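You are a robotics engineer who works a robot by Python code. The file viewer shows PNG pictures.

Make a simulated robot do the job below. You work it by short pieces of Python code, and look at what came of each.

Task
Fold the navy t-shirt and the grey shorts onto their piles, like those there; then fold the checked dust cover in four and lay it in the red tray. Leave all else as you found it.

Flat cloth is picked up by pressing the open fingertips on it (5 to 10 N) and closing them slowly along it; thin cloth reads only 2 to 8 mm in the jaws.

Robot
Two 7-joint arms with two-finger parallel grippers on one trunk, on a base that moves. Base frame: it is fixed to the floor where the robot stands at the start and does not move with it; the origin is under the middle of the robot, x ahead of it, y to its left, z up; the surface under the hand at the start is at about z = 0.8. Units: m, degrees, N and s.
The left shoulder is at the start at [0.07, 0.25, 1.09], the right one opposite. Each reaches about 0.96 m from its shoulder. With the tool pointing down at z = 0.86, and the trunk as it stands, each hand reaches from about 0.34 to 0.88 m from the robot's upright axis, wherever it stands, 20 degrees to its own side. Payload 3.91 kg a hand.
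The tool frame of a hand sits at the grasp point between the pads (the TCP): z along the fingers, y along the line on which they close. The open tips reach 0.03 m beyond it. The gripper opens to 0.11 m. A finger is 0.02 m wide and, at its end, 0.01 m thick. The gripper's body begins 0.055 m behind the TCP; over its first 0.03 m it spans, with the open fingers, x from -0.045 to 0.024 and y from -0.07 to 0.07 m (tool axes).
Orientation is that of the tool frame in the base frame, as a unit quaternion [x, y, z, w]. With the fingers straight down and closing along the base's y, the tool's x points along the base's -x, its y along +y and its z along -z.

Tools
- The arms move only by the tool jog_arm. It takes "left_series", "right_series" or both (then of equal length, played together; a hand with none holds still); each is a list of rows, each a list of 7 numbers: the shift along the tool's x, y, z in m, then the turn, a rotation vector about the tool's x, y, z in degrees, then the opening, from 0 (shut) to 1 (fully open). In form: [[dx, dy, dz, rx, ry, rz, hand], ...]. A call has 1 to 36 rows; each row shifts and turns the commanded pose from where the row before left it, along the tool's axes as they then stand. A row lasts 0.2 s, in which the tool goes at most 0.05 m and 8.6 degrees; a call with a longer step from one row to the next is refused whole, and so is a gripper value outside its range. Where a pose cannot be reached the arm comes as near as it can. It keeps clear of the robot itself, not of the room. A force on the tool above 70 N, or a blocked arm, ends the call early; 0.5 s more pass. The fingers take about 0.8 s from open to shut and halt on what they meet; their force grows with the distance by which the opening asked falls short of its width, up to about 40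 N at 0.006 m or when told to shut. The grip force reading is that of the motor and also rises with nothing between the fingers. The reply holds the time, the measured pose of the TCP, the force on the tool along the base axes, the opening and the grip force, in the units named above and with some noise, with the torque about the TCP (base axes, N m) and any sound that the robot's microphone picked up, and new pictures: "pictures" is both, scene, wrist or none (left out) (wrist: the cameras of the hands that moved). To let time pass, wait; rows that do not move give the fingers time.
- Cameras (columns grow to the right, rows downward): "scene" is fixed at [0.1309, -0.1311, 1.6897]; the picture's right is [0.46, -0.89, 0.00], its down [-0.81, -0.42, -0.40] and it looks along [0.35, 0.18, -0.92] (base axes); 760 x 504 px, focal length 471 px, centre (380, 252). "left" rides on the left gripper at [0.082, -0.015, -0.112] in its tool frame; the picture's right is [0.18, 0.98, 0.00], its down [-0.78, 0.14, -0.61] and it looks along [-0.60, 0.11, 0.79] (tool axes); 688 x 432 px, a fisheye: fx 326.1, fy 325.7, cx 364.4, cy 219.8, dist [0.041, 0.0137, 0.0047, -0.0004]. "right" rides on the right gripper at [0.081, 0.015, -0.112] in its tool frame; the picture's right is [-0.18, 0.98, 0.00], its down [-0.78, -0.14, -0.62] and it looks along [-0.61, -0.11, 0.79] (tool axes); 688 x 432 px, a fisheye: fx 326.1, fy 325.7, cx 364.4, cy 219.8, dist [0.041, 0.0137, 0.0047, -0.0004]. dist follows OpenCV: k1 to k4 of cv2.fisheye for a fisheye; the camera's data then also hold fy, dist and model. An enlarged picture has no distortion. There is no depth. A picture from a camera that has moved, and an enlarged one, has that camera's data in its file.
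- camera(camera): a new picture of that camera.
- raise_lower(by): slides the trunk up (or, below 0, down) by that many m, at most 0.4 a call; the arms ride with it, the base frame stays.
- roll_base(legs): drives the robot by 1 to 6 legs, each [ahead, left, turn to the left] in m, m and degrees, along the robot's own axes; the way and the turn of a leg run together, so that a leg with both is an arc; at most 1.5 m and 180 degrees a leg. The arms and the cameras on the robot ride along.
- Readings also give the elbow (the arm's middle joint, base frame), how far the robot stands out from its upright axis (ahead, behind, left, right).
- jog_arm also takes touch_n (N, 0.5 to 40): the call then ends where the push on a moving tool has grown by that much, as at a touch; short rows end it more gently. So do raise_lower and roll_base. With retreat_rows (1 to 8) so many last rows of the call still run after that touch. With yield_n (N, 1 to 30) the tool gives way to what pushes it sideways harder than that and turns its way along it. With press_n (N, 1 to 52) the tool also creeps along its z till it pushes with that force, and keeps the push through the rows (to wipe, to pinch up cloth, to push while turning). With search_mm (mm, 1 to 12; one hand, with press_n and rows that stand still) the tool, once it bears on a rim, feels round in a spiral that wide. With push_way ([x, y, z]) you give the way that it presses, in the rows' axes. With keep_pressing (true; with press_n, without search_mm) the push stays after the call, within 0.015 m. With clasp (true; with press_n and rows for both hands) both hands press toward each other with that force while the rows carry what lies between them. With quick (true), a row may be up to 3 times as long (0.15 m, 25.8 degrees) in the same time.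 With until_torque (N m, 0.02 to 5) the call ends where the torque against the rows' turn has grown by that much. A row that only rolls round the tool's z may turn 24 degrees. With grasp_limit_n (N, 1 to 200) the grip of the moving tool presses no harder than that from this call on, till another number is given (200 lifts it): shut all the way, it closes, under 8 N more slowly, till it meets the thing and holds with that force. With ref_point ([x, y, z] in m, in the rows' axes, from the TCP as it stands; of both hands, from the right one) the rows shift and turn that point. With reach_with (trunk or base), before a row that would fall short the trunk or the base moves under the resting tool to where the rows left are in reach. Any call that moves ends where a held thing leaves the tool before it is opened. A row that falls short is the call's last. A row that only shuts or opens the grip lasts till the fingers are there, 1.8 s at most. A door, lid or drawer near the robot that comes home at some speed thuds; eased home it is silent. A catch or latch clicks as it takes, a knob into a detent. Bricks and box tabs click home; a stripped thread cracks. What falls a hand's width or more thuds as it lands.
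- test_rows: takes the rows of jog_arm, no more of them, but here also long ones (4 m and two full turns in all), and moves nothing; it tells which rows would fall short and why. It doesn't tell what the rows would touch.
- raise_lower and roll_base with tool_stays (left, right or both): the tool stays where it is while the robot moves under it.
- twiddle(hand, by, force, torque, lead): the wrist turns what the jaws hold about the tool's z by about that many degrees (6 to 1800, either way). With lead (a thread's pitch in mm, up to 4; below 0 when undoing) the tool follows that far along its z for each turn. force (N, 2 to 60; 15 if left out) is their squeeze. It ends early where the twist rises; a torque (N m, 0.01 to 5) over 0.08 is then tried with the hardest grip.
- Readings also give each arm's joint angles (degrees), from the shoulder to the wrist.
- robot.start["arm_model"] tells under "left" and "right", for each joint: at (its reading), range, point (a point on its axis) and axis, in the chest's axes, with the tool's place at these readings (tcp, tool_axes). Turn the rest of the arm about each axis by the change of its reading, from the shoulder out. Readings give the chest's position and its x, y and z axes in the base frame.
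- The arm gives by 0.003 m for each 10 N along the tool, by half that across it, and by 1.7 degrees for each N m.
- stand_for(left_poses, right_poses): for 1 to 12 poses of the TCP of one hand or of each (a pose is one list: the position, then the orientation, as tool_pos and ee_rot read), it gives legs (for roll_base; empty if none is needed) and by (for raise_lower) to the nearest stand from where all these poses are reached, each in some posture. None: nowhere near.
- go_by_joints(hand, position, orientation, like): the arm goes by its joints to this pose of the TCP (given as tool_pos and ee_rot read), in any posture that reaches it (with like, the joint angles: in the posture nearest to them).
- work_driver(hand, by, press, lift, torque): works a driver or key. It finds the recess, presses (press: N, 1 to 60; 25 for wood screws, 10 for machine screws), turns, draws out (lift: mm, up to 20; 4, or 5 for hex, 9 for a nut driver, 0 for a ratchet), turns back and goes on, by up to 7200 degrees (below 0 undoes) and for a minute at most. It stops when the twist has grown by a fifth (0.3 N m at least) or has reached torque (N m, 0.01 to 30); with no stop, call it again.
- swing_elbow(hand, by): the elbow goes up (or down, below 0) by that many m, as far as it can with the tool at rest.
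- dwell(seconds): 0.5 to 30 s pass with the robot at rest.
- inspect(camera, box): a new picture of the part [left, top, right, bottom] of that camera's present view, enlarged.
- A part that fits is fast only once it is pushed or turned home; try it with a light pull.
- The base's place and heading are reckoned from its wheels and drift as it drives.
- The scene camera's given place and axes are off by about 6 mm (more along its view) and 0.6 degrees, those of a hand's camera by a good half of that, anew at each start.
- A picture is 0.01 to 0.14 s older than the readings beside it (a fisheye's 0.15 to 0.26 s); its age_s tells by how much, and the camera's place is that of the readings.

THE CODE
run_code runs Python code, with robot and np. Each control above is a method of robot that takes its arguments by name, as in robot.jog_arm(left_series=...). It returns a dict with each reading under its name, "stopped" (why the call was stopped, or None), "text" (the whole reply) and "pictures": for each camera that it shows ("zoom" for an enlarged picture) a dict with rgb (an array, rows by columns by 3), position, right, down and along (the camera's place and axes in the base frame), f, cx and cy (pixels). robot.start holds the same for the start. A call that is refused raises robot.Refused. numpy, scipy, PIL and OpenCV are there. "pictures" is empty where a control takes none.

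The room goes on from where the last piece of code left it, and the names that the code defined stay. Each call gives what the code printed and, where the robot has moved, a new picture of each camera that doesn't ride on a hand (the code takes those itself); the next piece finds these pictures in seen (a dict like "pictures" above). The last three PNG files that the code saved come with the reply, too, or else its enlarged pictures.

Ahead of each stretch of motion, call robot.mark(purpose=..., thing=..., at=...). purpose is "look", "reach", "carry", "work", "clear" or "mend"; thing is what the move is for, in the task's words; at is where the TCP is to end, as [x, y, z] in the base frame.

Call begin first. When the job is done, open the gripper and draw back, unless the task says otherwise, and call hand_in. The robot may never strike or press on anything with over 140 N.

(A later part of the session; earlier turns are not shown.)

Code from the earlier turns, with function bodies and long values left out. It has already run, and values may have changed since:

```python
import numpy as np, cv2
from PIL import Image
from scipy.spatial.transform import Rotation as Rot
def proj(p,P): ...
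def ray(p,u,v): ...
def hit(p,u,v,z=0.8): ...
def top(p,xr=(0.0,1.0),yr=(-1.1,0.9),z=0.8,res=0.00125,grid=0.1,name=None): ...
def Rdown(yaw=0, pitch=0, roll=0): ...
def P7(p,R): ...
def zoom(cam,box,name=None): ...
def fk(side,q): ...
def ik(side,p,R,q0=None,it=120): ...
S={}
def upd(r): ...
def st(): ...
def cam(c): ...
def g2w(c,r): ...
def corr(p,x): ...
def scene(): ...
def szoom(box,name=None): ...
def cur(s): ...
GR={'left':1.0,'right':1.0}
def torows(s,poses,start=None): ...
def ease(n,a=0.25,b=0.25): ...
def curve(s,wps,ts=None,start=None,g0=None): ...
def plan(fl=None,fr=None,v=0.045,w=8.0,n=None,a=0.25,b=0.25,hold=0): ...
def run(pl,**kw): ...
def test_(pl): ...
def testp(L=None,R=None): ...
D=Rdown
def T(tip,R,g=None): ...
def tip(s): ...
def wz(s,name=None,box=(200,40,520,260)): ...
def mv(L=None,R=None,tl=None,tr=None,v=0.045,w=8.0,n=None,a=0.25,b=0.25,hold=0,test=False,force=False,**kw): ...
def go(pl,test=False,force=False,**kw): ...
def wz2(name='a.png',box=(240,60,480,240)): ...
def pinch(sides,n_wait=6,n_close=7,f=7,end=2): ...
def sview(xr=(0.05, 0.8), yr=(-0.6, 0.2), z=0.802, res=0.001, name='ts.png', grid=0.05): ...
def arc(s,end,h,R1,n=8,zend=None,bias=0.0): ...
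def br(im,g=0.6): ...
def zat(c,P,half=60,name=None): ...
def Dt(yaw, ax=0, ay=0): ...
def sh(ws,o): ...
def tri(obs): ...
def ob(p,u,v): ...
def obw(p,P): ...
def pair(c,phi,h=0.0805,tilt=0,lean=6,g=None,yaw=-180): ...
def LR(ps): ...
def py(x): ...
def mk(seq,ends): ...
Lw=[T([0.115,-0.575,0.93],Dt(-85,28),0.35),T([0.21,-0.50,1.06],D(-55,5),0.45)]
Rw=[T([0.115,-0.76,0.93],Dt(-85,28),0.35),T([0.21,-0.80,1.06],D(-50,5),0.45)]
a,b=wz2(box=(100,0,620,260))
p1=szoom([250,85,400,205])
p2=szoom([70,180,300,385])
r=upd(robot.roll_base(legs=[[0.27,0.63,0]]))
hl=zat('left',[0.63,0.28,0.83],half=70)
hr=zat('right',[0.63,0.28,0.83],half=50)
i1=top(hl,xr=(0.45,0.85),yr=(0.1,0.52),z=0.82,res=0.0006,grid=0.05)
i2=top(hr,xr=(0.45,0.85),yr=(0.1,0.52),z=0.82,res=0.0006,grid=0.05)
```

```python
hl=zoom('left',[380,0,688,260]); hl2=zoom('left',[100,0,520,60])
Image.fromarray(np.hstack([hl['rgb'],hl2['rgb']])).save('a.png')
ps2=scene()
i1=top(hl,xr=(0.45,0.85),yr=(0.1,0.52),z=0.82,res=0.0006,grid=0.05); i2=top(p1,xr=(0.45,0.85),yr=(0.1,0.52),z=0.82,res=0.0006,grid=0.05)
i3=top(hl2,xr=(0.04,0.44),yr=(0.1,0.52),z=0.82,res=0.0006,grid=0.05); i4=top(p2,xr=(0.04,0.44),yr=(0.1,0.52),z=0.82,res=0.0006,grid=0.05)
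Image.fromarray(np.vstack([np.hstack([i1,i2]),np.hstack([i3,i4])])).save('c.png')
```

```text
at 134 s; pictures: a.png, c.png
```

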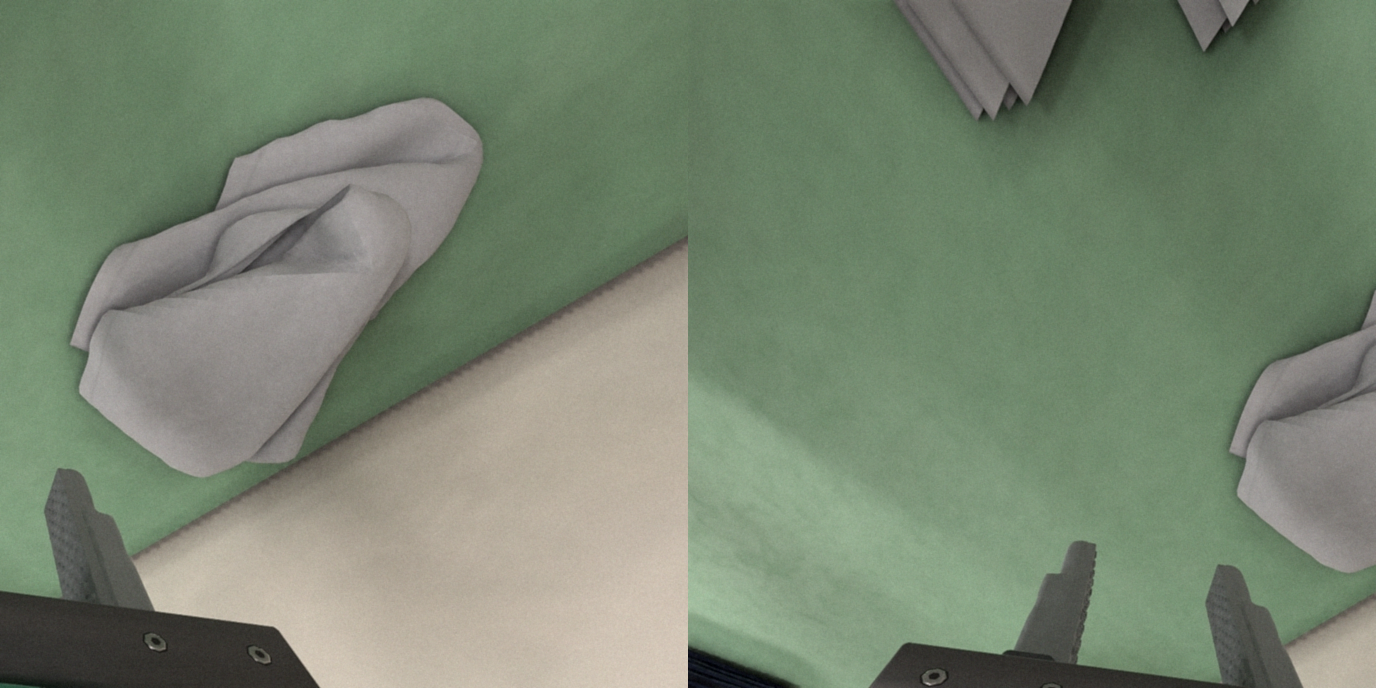

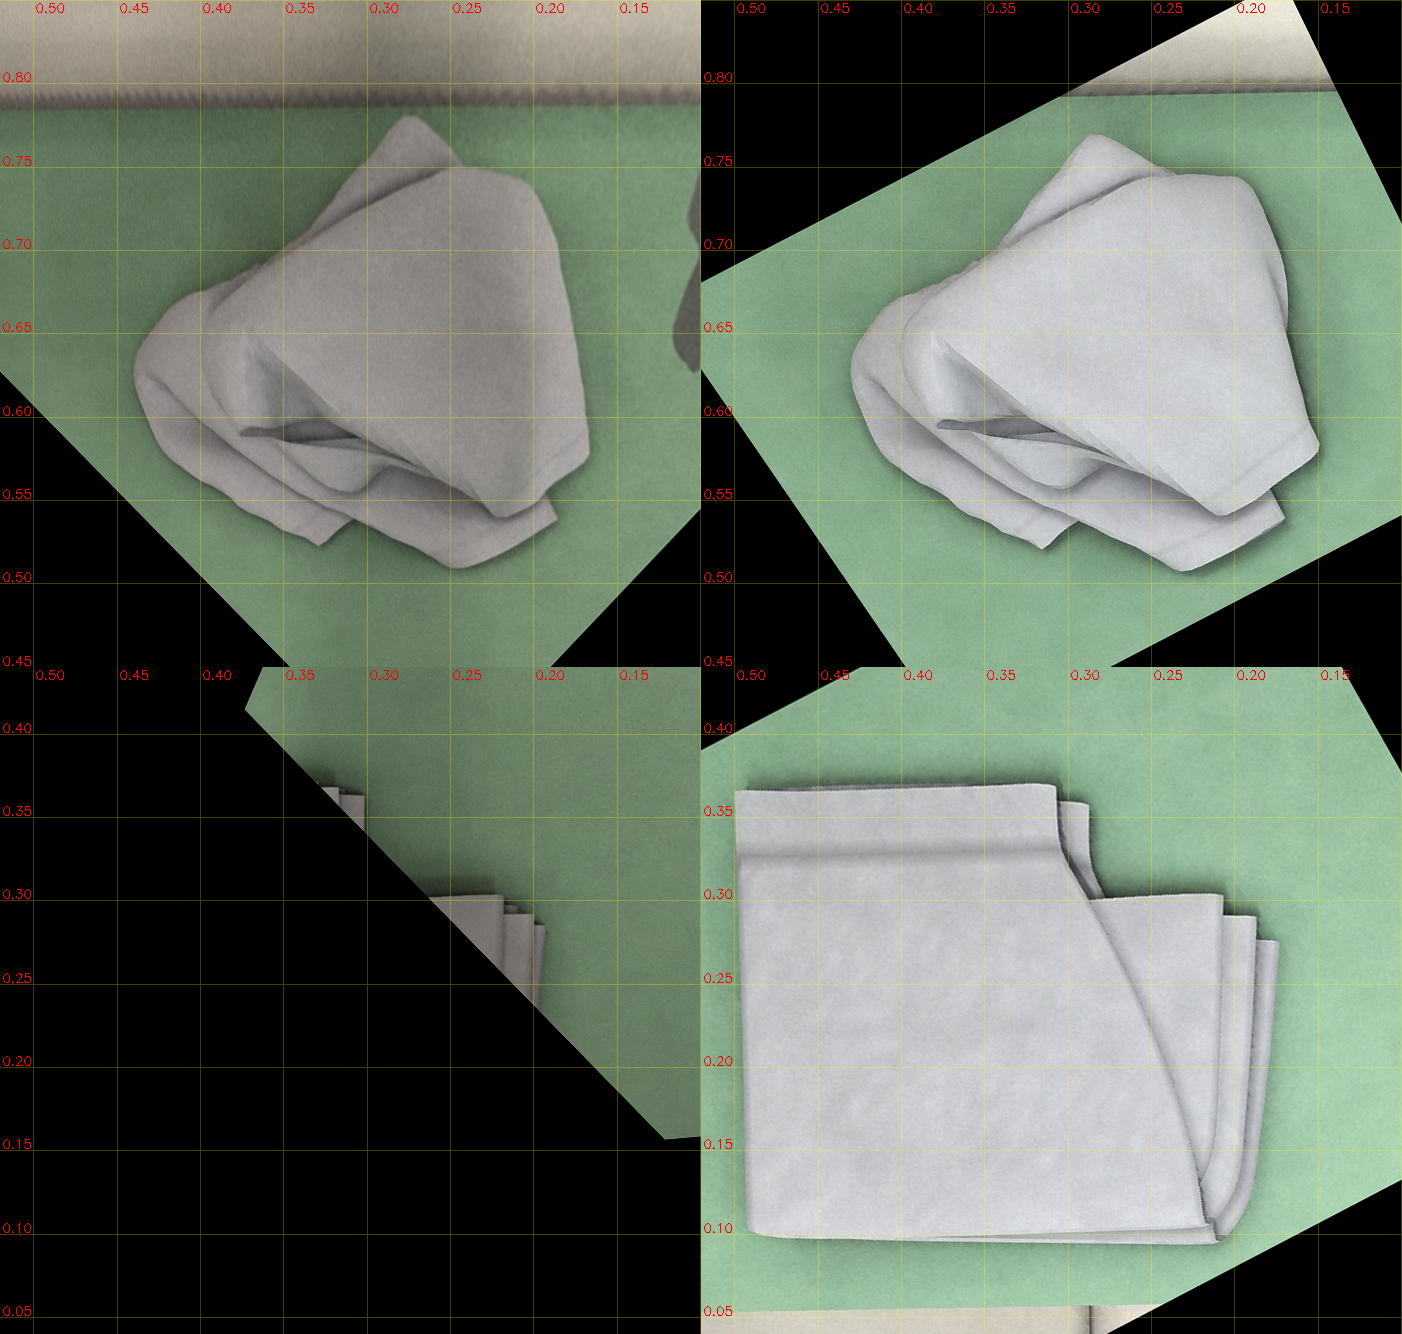

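```python
OFF=np.array([0.0,0.012,0.0]); OFFA=0.0
_corr=corr
def corr(p,x):
    q=_corr(p,x); Z=Rot.from_euler('z',OFFA,degrees=True); c=np.array([0.45,-0.1,0])
    for k in('right','down','along'): q[k]=Z.apply(q[k])
    q['position']=Z.apply(q['position']-c)+c+OFF; return q
robot.mark(purpose='reach',thing='grey shorts',at=[0.61,0.182,0.835])
mv(L=[T([0.595,0.18,0.92],D(-74),0.42),T([0.610,0.182,0.826],D(-77),0.42)],b=0.35); st()
a=zoom('left',(200,30,520,250)); Image.fromarray(a['rgb'][::-1,::-1]).save('a.png')
top(a,xr=(0.52,0.72),yr=(0.1,0.3),z=0.81,res=0.0003,grid=0.02,name='c.png');
```

```text
["left joints allow a turn about the tool's z of: [140.0, -200.0]"]
left [0.6096 0.1794 0.8565] z [-0.  0. -1.] y [0.98 0.22 0.  ] F [-0.3, 0.2, 0.9] w 0.0465 g 0.0 q [84.1, 30.4, -104.8, 80.0, 87.6, -71.5, -26.4]
right [ 0.4699 -0.1501  1.0905] z [ 0.06 -0.07 -1.  ] y [0.77 0.63 0.  ] F [0.4, -0.4, 1.5] w 0.0487 g 0.0 q [123.7, 34.3, -119.8, 113.2, -72.3, 74.1, -59.9]
base [-0.0576, -0.0029, -0.2] chest [-0.0498, 0.0021, 1.2089] t 136.2 stopped None
at 136 s; pictures: scene, a.png, c.png
```

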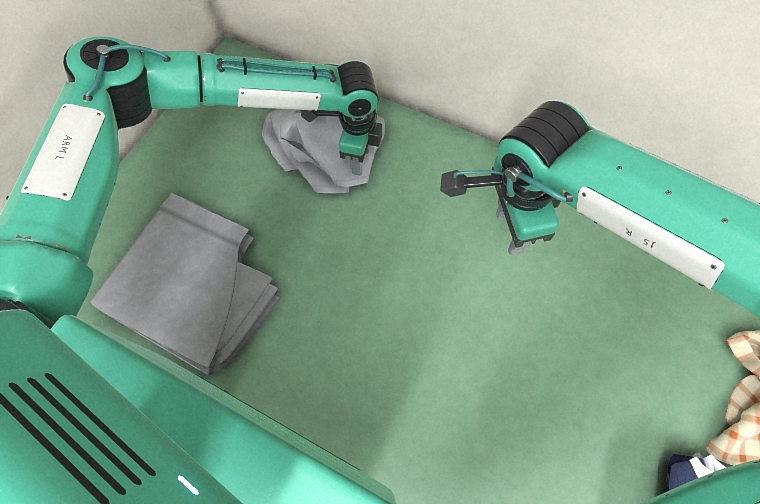

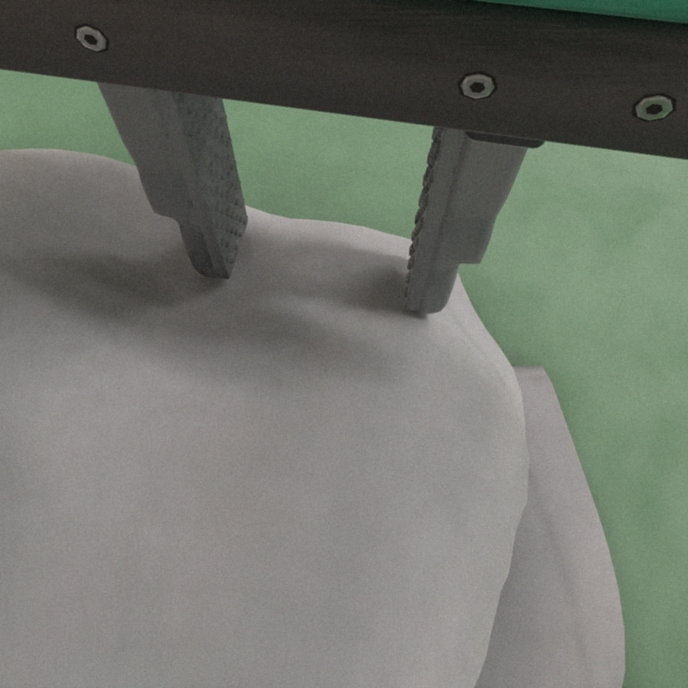

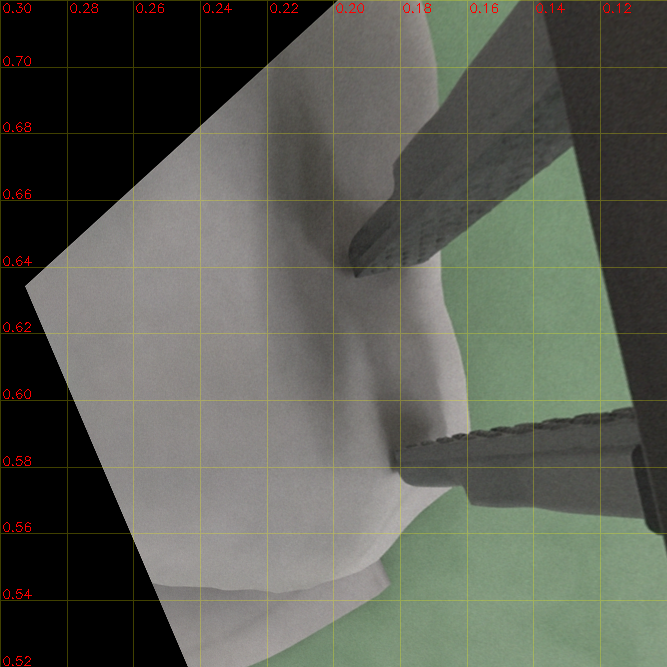

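```python
def pinch(sides,n_wait=6,n_close=7,f=7,end=2):
    for attempt in range(2):
        pl={}
        for s in sides:
            g=GR[s]
            pl[s+'_series']=[[0,0,0,0,0,0,g]]*n_wait+[[0,0,0,0,0,0,float(g*(1-(i+1)/n_close))] for i in range(n_close)]+[[0,0,0,0,0,0,0.0]]*end
        r=run(pl,press_n=f)
        if not(r['stopped'] and 'left the tool' in r['stopped']): break
        for s in sides: GR[s]=max(0,S[s+'_grip_width']/0.11-0.01)
        n_wait=0; n_close=3
    return r
r=pinch(['left'],n_wait=8,n_close=8,f=8); st()
a=zoom('left',(240,60,480,240)); Image.fromarray(a['rgb'][::-1,::-1]).save('a.png')
```

```text
["left joints allow a turn about the tool's z of: [140.0, -200.0]"]
left [0.6102 0.1792 0.8344] z [ 0.01 -0.   -1.  ] y [0.98 0.22 0.01] F [1.1, -0.3, 8.3] w 0.0034 g 39.9 q [81.9, 29.9, -104.9, 78.7, 85.9, -69.5, -26.6]
right [ 0.4697 -0.1504  1.0905] z [ 0.06 -0.07 -1.  ] y [0.77 0.63 0.  ] F [0.4, -0.3, 1.7] w 0.0487 g 0.0 q [123.7, 34.2, -119.8, 113.1, -72.3, 74.1, -59.9]
base [-0.0576, -0.0029, -0.2] chest [-0.0508, 0.0021, 1.2091] t 141.5 stopped None
at 142 s; pictures: scene, a.png
```

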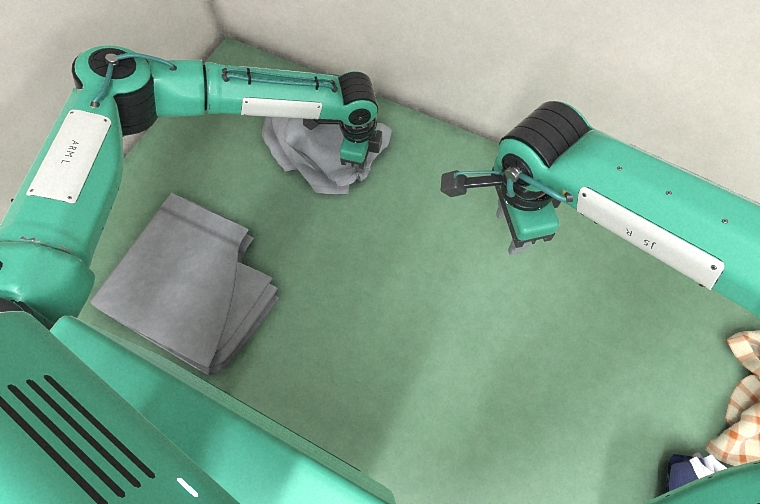

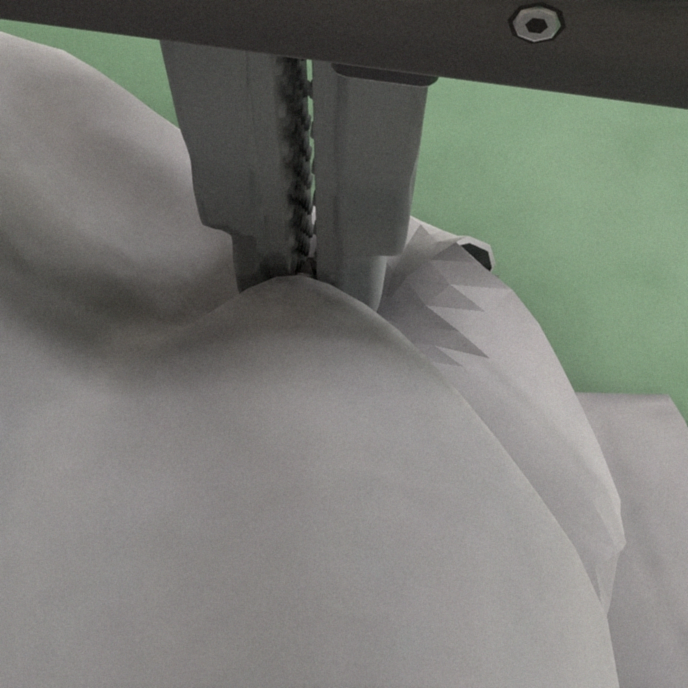

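```python
def aim(zdir,xhint):
    z=np.array(zdir,float); z/=np.linalg.norm(z); x=np.array(xhint,float); x-=z*(x@z); x/=np.linalg.norm(x)
    return Rot.from_matrix(np.array([x,np.cross(z,x),z]).T)
RL=aim([0.55,-0.75,-0.35],[0,0.3,1])
Lw=[T([0.61,0.19,0.95],D(-75,3)),T([0.59,0.17,1.18],aim([0.25,-0.4,-0.85],[-0.3,0.8,0.3])),T([0.56,0.03,1.42],RL)]
RR=aim([0.45,0.75,-0.4],[0,0,1])
print(np.degrees((cur('right')[1].inv()*RR).magnitude()))
for Rw in ([T([0.42,-0.27,1.06],D(-10,15),0.6),T([0.40,-0.30,1.08],RR,0.8)],):
    mv(L=Lw,R=Rw,test=True)
```

```text
96.07885744319732
57 rows: every row is in reach
at 142 s; pictures: scene
```

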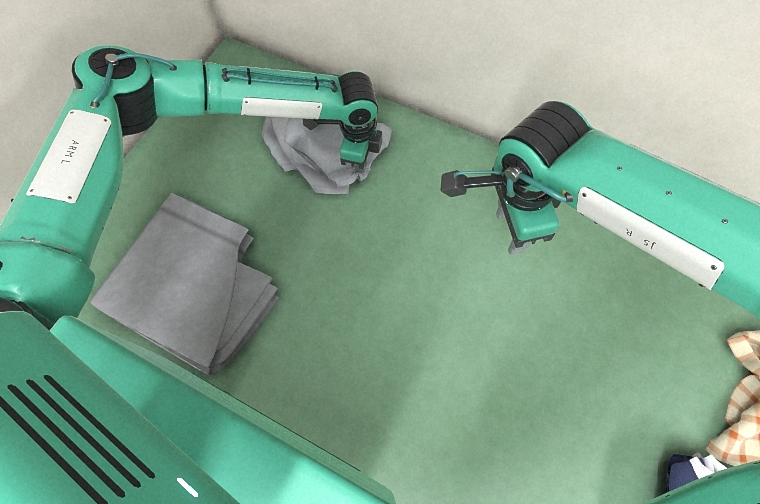

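```python
pl=plan(curve('left',Lw),curve('right',Rw),n=20)
for k in pl:
    A=np.array(pl[k]); print(k,np.round(np.linalg.norm(A[:,:3],axis=1),3),np.round(np.linalg.norm(A[:,3:6],axis=1),1))
```

```text
left_series [0.019 0.032 0.046 0.059 0.082 0.087 0.055 0.036 0.034 0.031 0.029 0.027
 0.024 0.022 0.02  0.017 0.013 0.01  0.007 0.004] [ 0.4  0.7  1.2  1.9  8.  12.2  6.   2.7  4.3  6.3  8.7 11.7 15.2 18.9
 21.9 21.2 16.8 12.1  7.9  4.3]
right_series [0.01  0.017 0.025 0.03  0.03  0.019 0.01  0.009 0.008 0.007 0.006 0.006
 0.005 0.004 0.003 0.002 0.001 0.001 0.    0.   ] [ 3.6  6.3  8.7 10.1  9.2  3.9  0.8  1.8  3.   4.4  6.2  8.6 11.5 14.9
 18.4 19.3 16.5 12.5  8.5  4.8]
at 142 s; pictures: none, as the robot has not moved
```

```python
def plan(fl=None,fr=None,v=0.045,w=8.0,n=None,a=0.25,b=0.25,hold=0):
    tt=np.linspace(0,1,201); cost=np.full(200,1e-5)
    for f in(fl,fr):
        if f is None: continue
        P=[f(t) for t in tt]; p=np.array([x[0] for x in P]); R=Rot.concatenate([x[1] for x in P])
        cost=np.maximum(cost,np.maximum(np.linalg.norm(np.diff(p,axis=0),axis=1)/v,np.degrees((R[:-1].inv()*R[1:]).magnitude())/w))
    cost=np.maximum(cost,0.35*cost.mean())
    cs=np.r_[0,np.cumsum(cost)]
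    for m in ([n] if n else range(max(1,int(cs[-1]*0.8)),200)):
        ts=np.interp(ease(m,a,b),cs/cs[-1],tt); out={}; ok=True
        for s,f in(('left',fl),('right',fr)):
            if f is None: continue
            ps_=[f(t) for t in ts]; ps_+= [ps_[-1]]*hold
            rows=torows(s,ps_,start=f(0)[:2]); A=np.array(rows)
            if np.linalg.norm(A[:,:3],axis=1).max()>v*1.02 or np.linalg.norm(A[:,3:6],axis=1).max()>w*1.02: ok=False
            out[s+'_series']=rows
        if ok or n: return out
def lean(yaw,zdir):
    R=Rdown(yaw); z=np.array(zdir,float); z/=np.linalg.norm(z); a=np.cross([0,0,-1],z); s=np.linalg.norm(a)
    return R if s<1e-9 else Rot.from_rotvec(a/s*np.arctan2(s,-z[2]))*R
RL=lean(-60,[0.55,-0.75,-0.35]); RR=lean(35,[0.45,0.75,-0.45])
Lw=[T([0.61,0.19,0.95],D(-76,2)),T([0.59,0.17,1.18],lean(-70,[0.25,-0.4,-0.85])),T([0.56,0.03,1.42],RL)]
Rw=[T([0.42,-0.27,1.06],D(-10,20),0.6),T([0.40,-0.30,1.06],RR,0.8)]
if mv(L=Lw,R=Rw,tl=[.22,.55,1],tr=[.5,1],test=True):
    robot.mark(purpose='work',thing='grey shorts',at=[float(x) for x in Lw[-1][0]])
    mv(L=Lw,R=Rw,tl=[.22,.55,1],tr=[.5,1]); st()
    b=zoom('right',[100,0,620,300]); Image.fromarray(b['rgb'][::-1,::-1]).save('a.png')
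    p=szoom([300,0,620,260],'b.png')
```

```text
21 rows: right hand would fall short: row 18, 19 (row 18: joint 7 at its end (1 is at the shoulder); short by 0.003 m and 5.0 degrees; another posture of the arm reaches the last pose; with reach_with the robot looks for a place from which the rows are in reach)
at 142 s; pictures: scene
```

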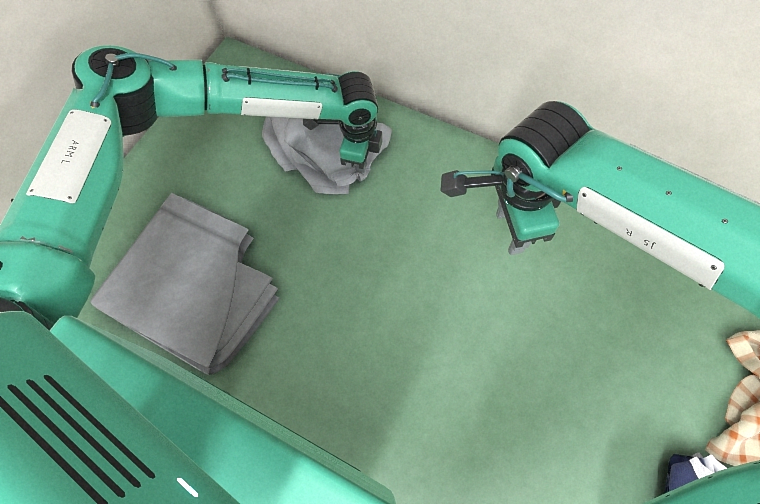

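```python
RR=lean(15,[0.5,0.55,-0.6])
Rw=[T([0.42,-0.25,1.06],D(-20,20),0.6),T([0.40,-0.30,1.06],RR,0.8)]
if mv(L=Lw,R=Rw,tl=[.22,.55,1],tr=[.5,1],test=True):
    robot.mark(purpose='work',thing='grey shorts',at=[float(x) for x in Lw[-1][0]])
    mv(L=Lw,R=Rw,tl=[.22,.55,1],tr=[.5,1]); st()
    b=zoom('right',[100,0,620,300]); Image.fromarray(b['rgb'][::-1,::-1]).save('a.png')
    p=szoom([300,0,620,260],'b.png')
```

```text
19 rows: every row is in reach
["left joints allow a turn about the tool's z of: [180.0, -160.0]", "right joints allow a turn about the tool's z of: [330.0, -10.0]"]
left [0.5492 0.0507 1.428 ] z [ 0.55 -0.75 -0.36] y [0.82 0.56 0.1 ] F [0.2, -0.1, -2.6] w 0.0031 g 40.0 q [112.4, 40.8, -74.2, 101.9, 95.5, -48.3, 12.9]
right [ 0.3848 -0.3161  1.0797] z [ 0.52  0.58 -0.63] y [-0.39  0.82  0.42] F [-0.4, -0.4, -1.4] w 0.0876 g 0.1 q [123.6, 98.4, -122.8, 137.0, -83.8, 43.4, -158.9]
base [-0.0576, -0.0029, -0.2] chest [-0.0512, 0.0012, 1.2096] t 146.5 stopped None
at 148 s; pictures: scene, a.png, b.png
```

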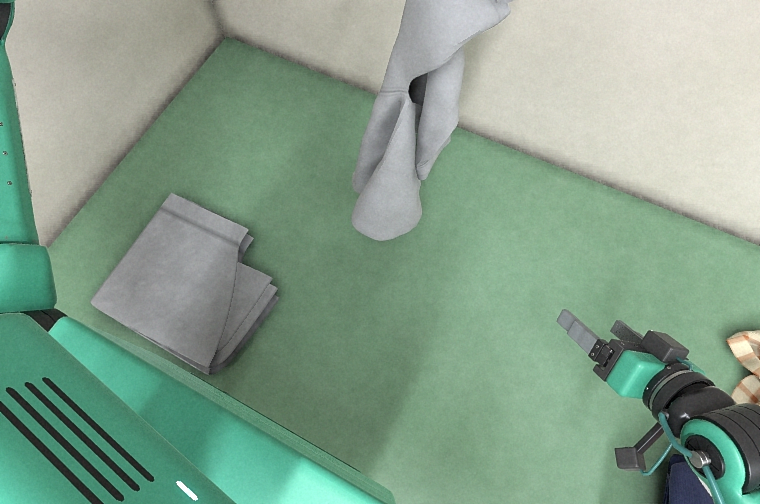

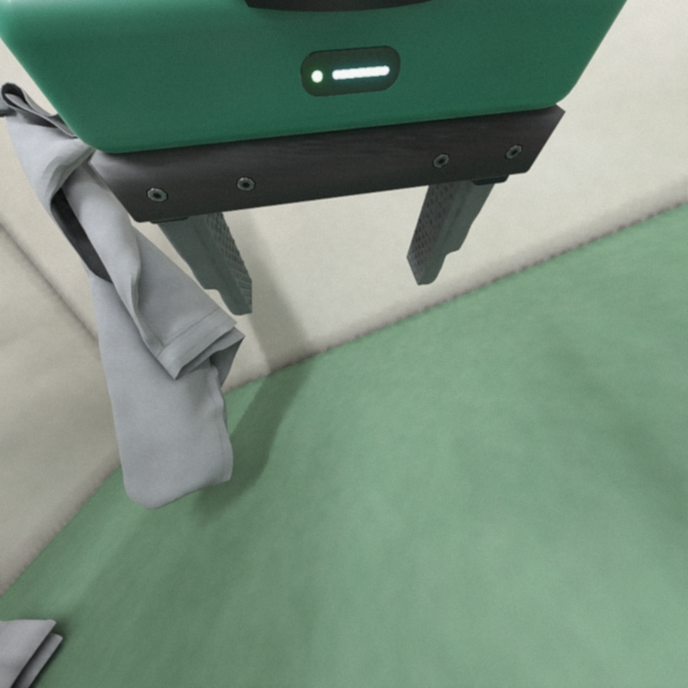

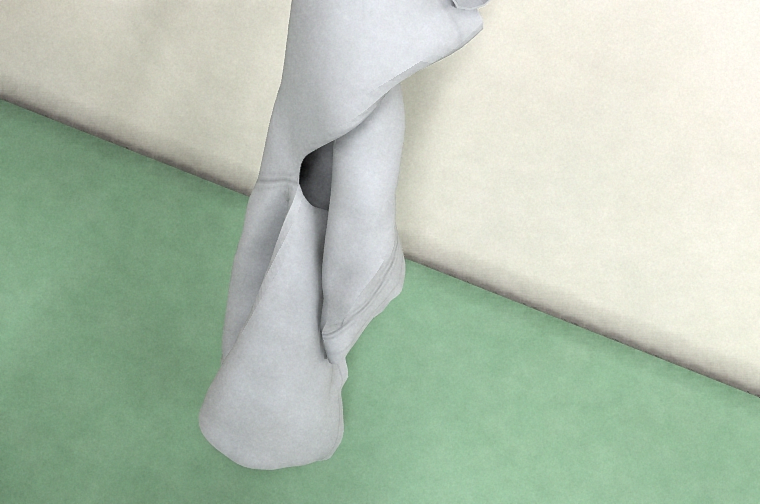

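```python
b=zoom('right',[400,60,600,300]); p=szoom([345,70,475,245])
Image.fromarray(br(b['rgb'][::-1,::-1],1.1)).resize((1032,1032),Image.LANCZOS).save('a.png')
p=szoom([390,90,480,200]); Image.fromarray(br(p['rgb'],1.6)).resize((1330,882),Image.LANCZOS).save('b.png')
b2=zoom('right',[410,110,500,200]); Image.fromarray(br(b2['rgb'][::-1,::-1],1.1)).save('c.png')
```

```text
at 154 s; pictures: a.png, b.png, c.png
```

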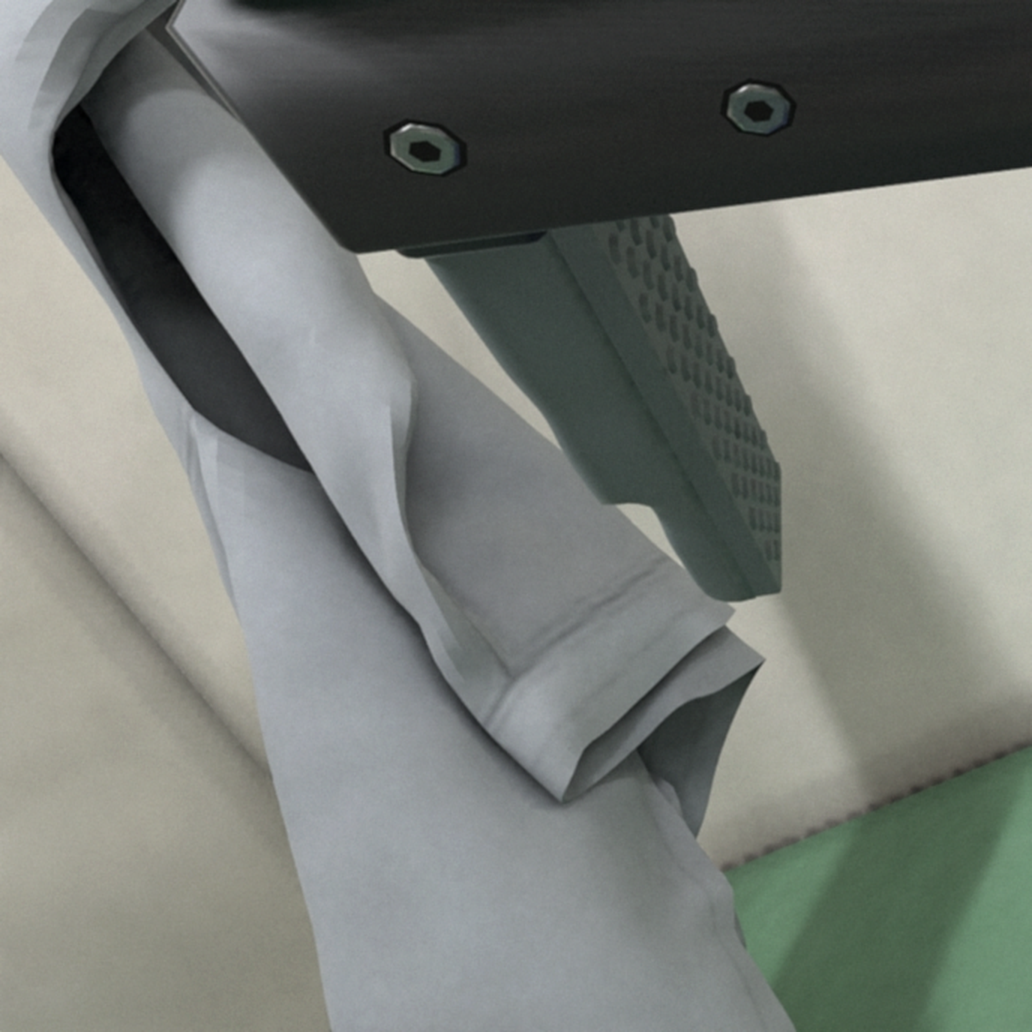

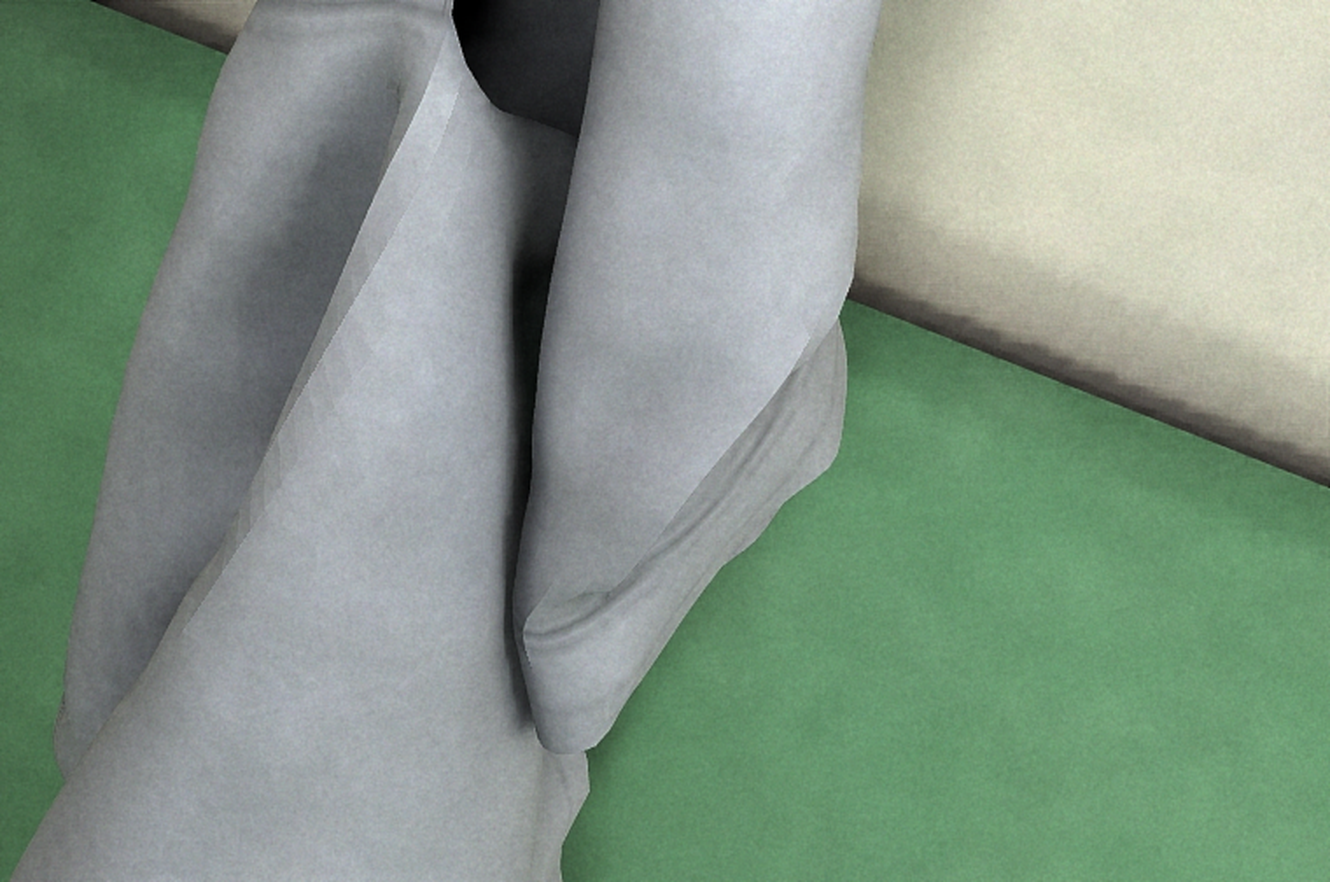

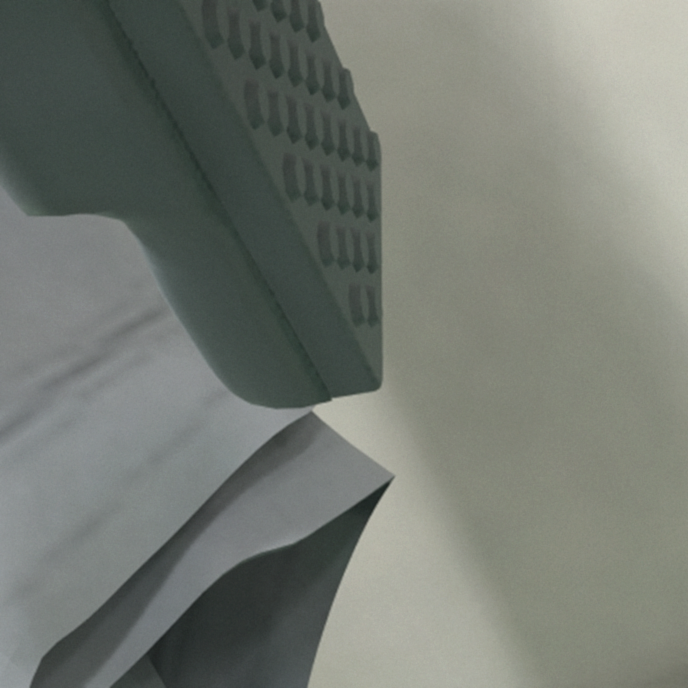

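```python
def fl(p,u,v,scale=1.0):  # pixel in flipped, scaled picture -> raw
    H,W=p['rgb'].shape[:2]; return (W-1-u/scale,H-1-v/scale)
W1,e=tri([ob(b,*fl(b,565,800,1.5)),ob(p,572/1.75,752/1.75)]); print('W1',W1,e)
print('band seam at corner',tri([ob(b,*fl(b,490,718,1.5)),ob(p,525/1.75,635/1.75)]))
print('band far',tri([ob(b,*fl(b,733,610,1.5)),ob(p,835/1.75,460/1.75)]))
print('kink',tri([ob(b,*fl(b,413,385,1.5)),ob(p,810/1.75,335/1.75)]))
print('crotch',tri([ob(b,*fl(b,195,412,1.5)),ob(p,500/1.75,110/1.75)]))
b3=zoom('right',[400,60,600,300]); p3=szoom([390,90,480,200]); 
Image.fromarray(np.hstack([b3['rgb'][::-1,::-1][:504],p3['rgb']])).save('a.png')
```

```text
W1 [0.52460946 0.01662756 1.00196333] [0.0004, 0.0004]
band seam at corner (array([0.52575879, 0.0281625 , 1.04001159]), [0.0036, 0.0036])
band far (array([ 0.613965  , -0.00618239,  1.01161152]), [0.0049, 0.0049])
kink (array([ 0.5398481 , -0.01704642,  1.15140826]), [0.0097, 0.0097])
crotch (array([0.52312974, 0.04424031, 1.18708622]), [0.0021, 0.0021])
at 157 s; pictures: a.png
```

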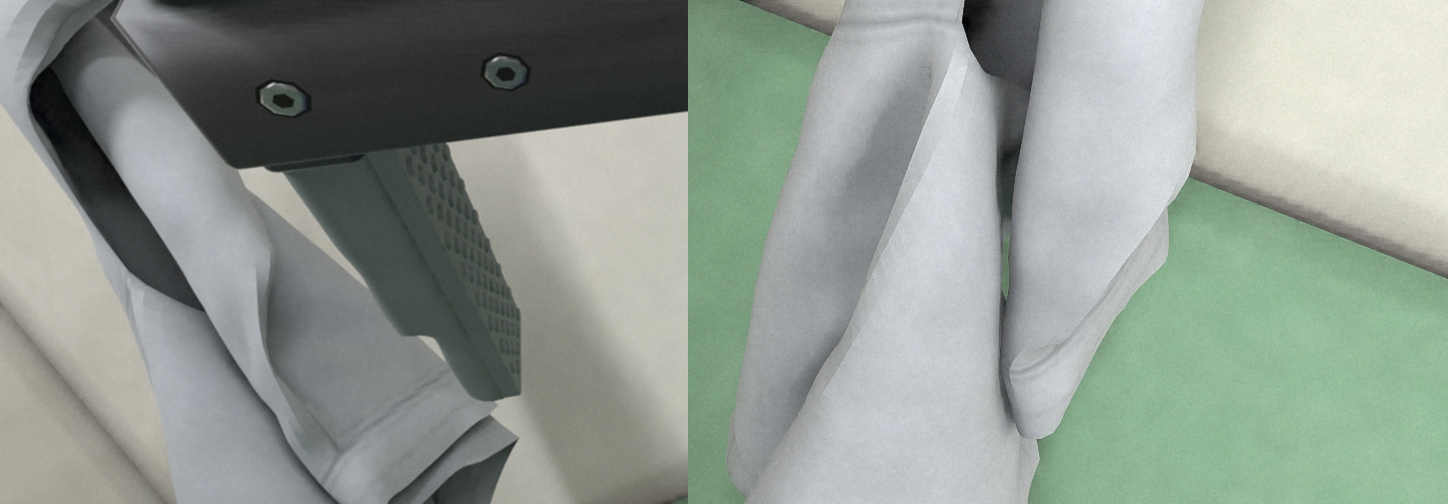

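```python
RG=Rdown(8,85)
Rw=[T([0.40,-0.16,1.03],lean(8,[0.75,0.35,-0.4]),0.5),T([0.445,-0.015,1.018],RG,0.42)]
if mv(R=Rw,test=True):
    robot.mark(purpose='reach',thing='grey shorts',at=[0.53,0.0,1.02])
    mv(R=Rw,b=0.35); st(); print(S['right_elbow'])
    b=zoom('right',[220,30,520,260]); p=szoom([370,90,490,230])
    Image.fromarray(br(b['rgb'][::-1,::-1],1.0)).save('a.png'); Image.fromarray(br(p['rgb'],1.5)).save('b.png')
```

```text
9 rows: right hand would fall short: row 2, 3, 4, 5, 6, 7, 8, 9 (row 2: joint 4 at its end (1 is at the shoulder); short by 0.004 m and 1.0 degrees; another posture of the arm reaches the last pose; with reach_with the robot looks for a place from which the rows are in reach)
at 159 s; pictures: scene
```

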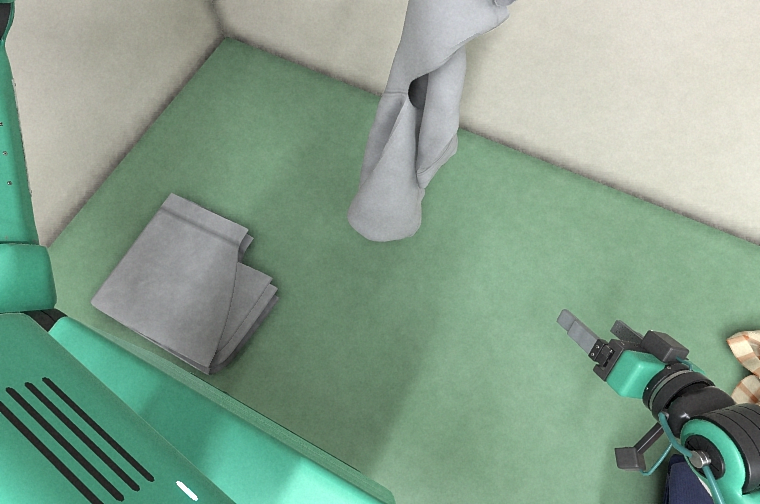

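```python
for Rw in ([T([0.45,-0.15,1.0],lean(5,[0.6,0.42,-0.65]),0.6),T([0.445,-0.015,1.018],RG,0.42)],
           [T([0.45,-0.13,0.99],lean(0,[0.55,0.3,-0.75]),0.6),T([0.45,-0.015,1.018],RG,0.42)],
           [T([0.45,-0.13,0.99],lean(0,[0.55,0.3,-0.75]),0.6),T([0.45,-0.015,1.018],Rdown(8,72),0.42)]):
    if mv(R=Rw,test=True):
        robot.mark(purpose='reach',thing='grey shorts',at=[0.53,0.0,1.02])
        mv(R=Rw,b=0.35); st(); print(S['right_elbow'])
        b=zoom('right',[220,30,520,260]); p=szoom([370,90,490,230])
        Image.fromarray(br(b['rgb'][::-1,::-1],1.0)).save('a.png'); Image.fromarray(br(p['rgb'],1.5)).save('b.png')
        break
```

```text
13 rows: right hand would fall short: row 8, 9, 10, 11, 12 (row 8: joint 5 at its end (1 is at the shoulder); short by 0.01 m and 3.0 degrees; another posture of the arm reaches the last pose; with reach_with the robot looks for a place from which the rows are in reach)
14 rows: every row is in reach
["right joints allow a turn about the tool's z of: [190.0, -150.0]"]
left [0.5494 0.0533 1.4277] z [ 0.55 -0.75 -0.36] y [0.82 0.56 0.1 ] F [0.2, 0.0, -2.5] w 0.0031 g 40.1 q [112.6, 40.8, -74.2, 101.9, 95.6, -48.4, 12.9]
right [ 0.4207 -0.0203  1.0198] z [ 0.99  0.14 -0.09] y [-0.14  0.99 -0.  ] F [-0.4, 0.1, -0.3] w 0.0468 g 0.0 q [112.6, -7.8, -143.2, 133.9, -164.2, 110.3, -25.0]
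base [-0.0576, -0.0029, -0.2] chest [-0.0503, 0.0034, 1.2085] t 163.1 stopped None
[0.385, -0.181, 1.3461]
at 164 s; pictures: scene, a.png, b.png
```

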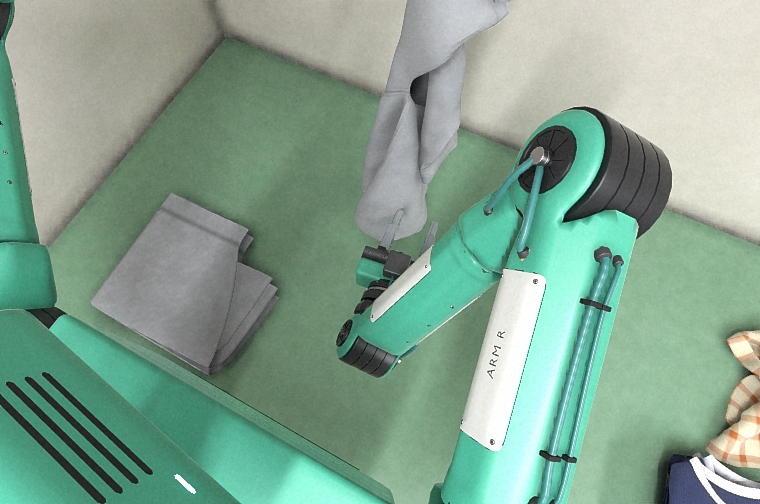

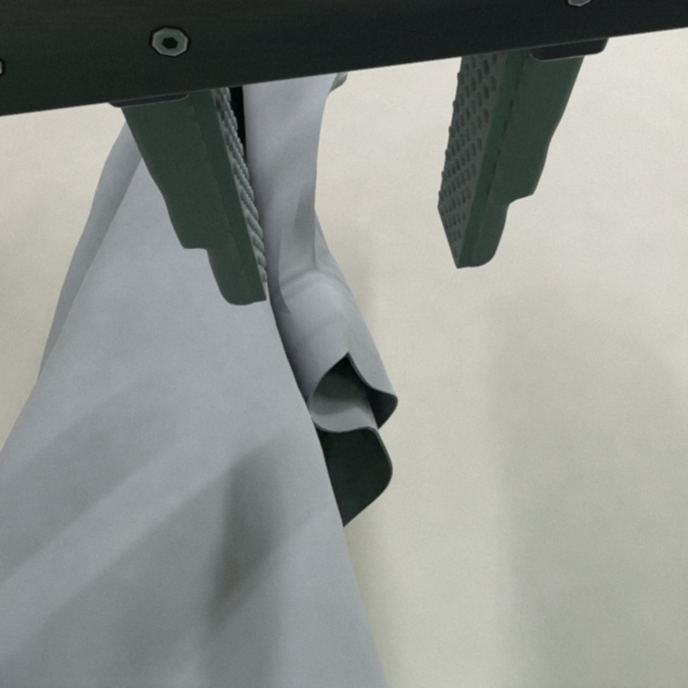

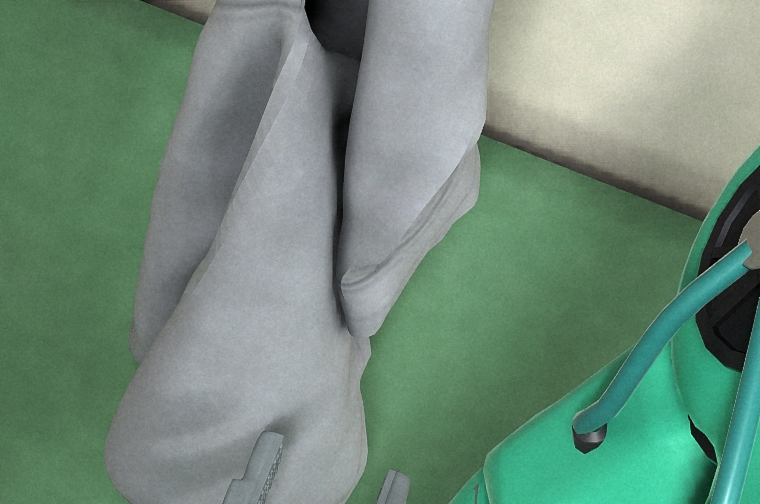

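```python
W1,e=tri([ob(b,*fl(b,347,352)),ob(p,358,338)]); print('W1',W1,e)
print(tri([ob(b,*fl(b,318,272)),ob(p,342,280)]))
for nm,uv,x in(('inner',(308,412),0.56),('outer',(397,400),0.60),('leg edge',(300,380),0.52),('leg edge hi',(272,305),0.52),('seam left',(280,300),0.53)):
    d=ray(b,*fl(b,*uv)); print(nm,np.round(b['position']+d*(x-b['position'][0])/d[0],3))
ims=[]
for k in range(3):
    p3=szoom([390,130,470,210]); ims.append(p3['rgb'][:,150:610])
    import time; time.sleep(0.3)
Image.fromarray(np.hstack(ims)).save('a.png')
```

```text
W1 [0.51798478 0.00535433 1.01371347] [0.0084, 0.0084]
(array([0.52198729, 0.01470554, 1.04797997]), [0.0116, 0.0116])
inner [0.56  0.02  1.005]
outer [ 0.6   -0.014  1.01 ]
leg edge [0.52  0.015 1.007]
leg edge hi [0.52  0.022 1.036]
seam left [0.53  0.02  1.041]
at 165 s; pictures: a.png
```

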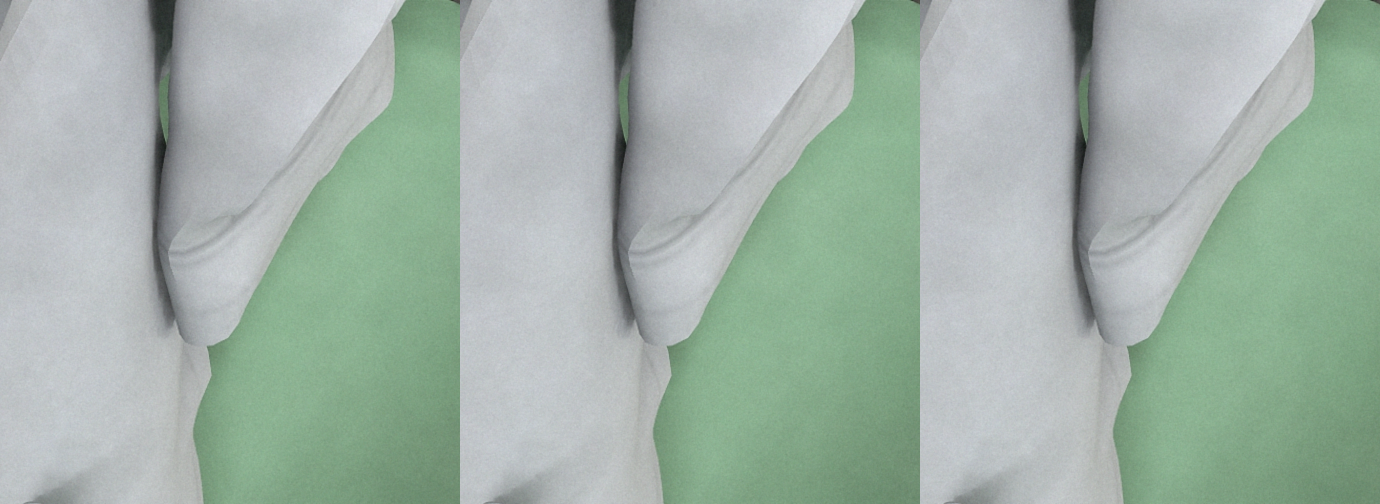

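```python
Rw=[T([0.50,-0.007,1.022],Rdown(8,82),0.42),T([0.550,0.000,1.022],Rdown(8,80),0.42)]
mv(R=Rw,v=0.022); st()
b=zoom('right',[220,30,520,260]); p=szoom([370,110,490,230])
Image.fromarray(br(b['rgb'][::-1,::-1],1.0)).save('a.png'); Image.fromarray(br(p['rgb'],1.3)).save('b.png')
```

```text
["right joints allow a turn about the tool's z of: [200.0, -140.0]"]
left [0.5495 0.0533 1.4277] z [ 0.55 -0.75 -0.36] y [0.82 0.56 0.1 ] F [0.0, 0.0, -2.2] w 0.0031 g 39.8 q [112.6, 40.8, -74.2, 102.0, 95.6, -48.4, 13.0]
right [ 0.5211 -0.0036  1.0278] z [ 0.97  0.14 -0.18] y [-0.14  0.99 -0.  ] F [-0.5, 0.1, -0.2] w 0.0468 g 0.1 q [117.6, -2.5, -142.9, 121.8, -163.5, 87.3, -30.7]
base [-0.0576, -0.0029, -0.2] chest [-0.05, 0.0034, 1.2085] t 166.3 stopped None
at 167 s; pictures: scene, a.png, b.png
```

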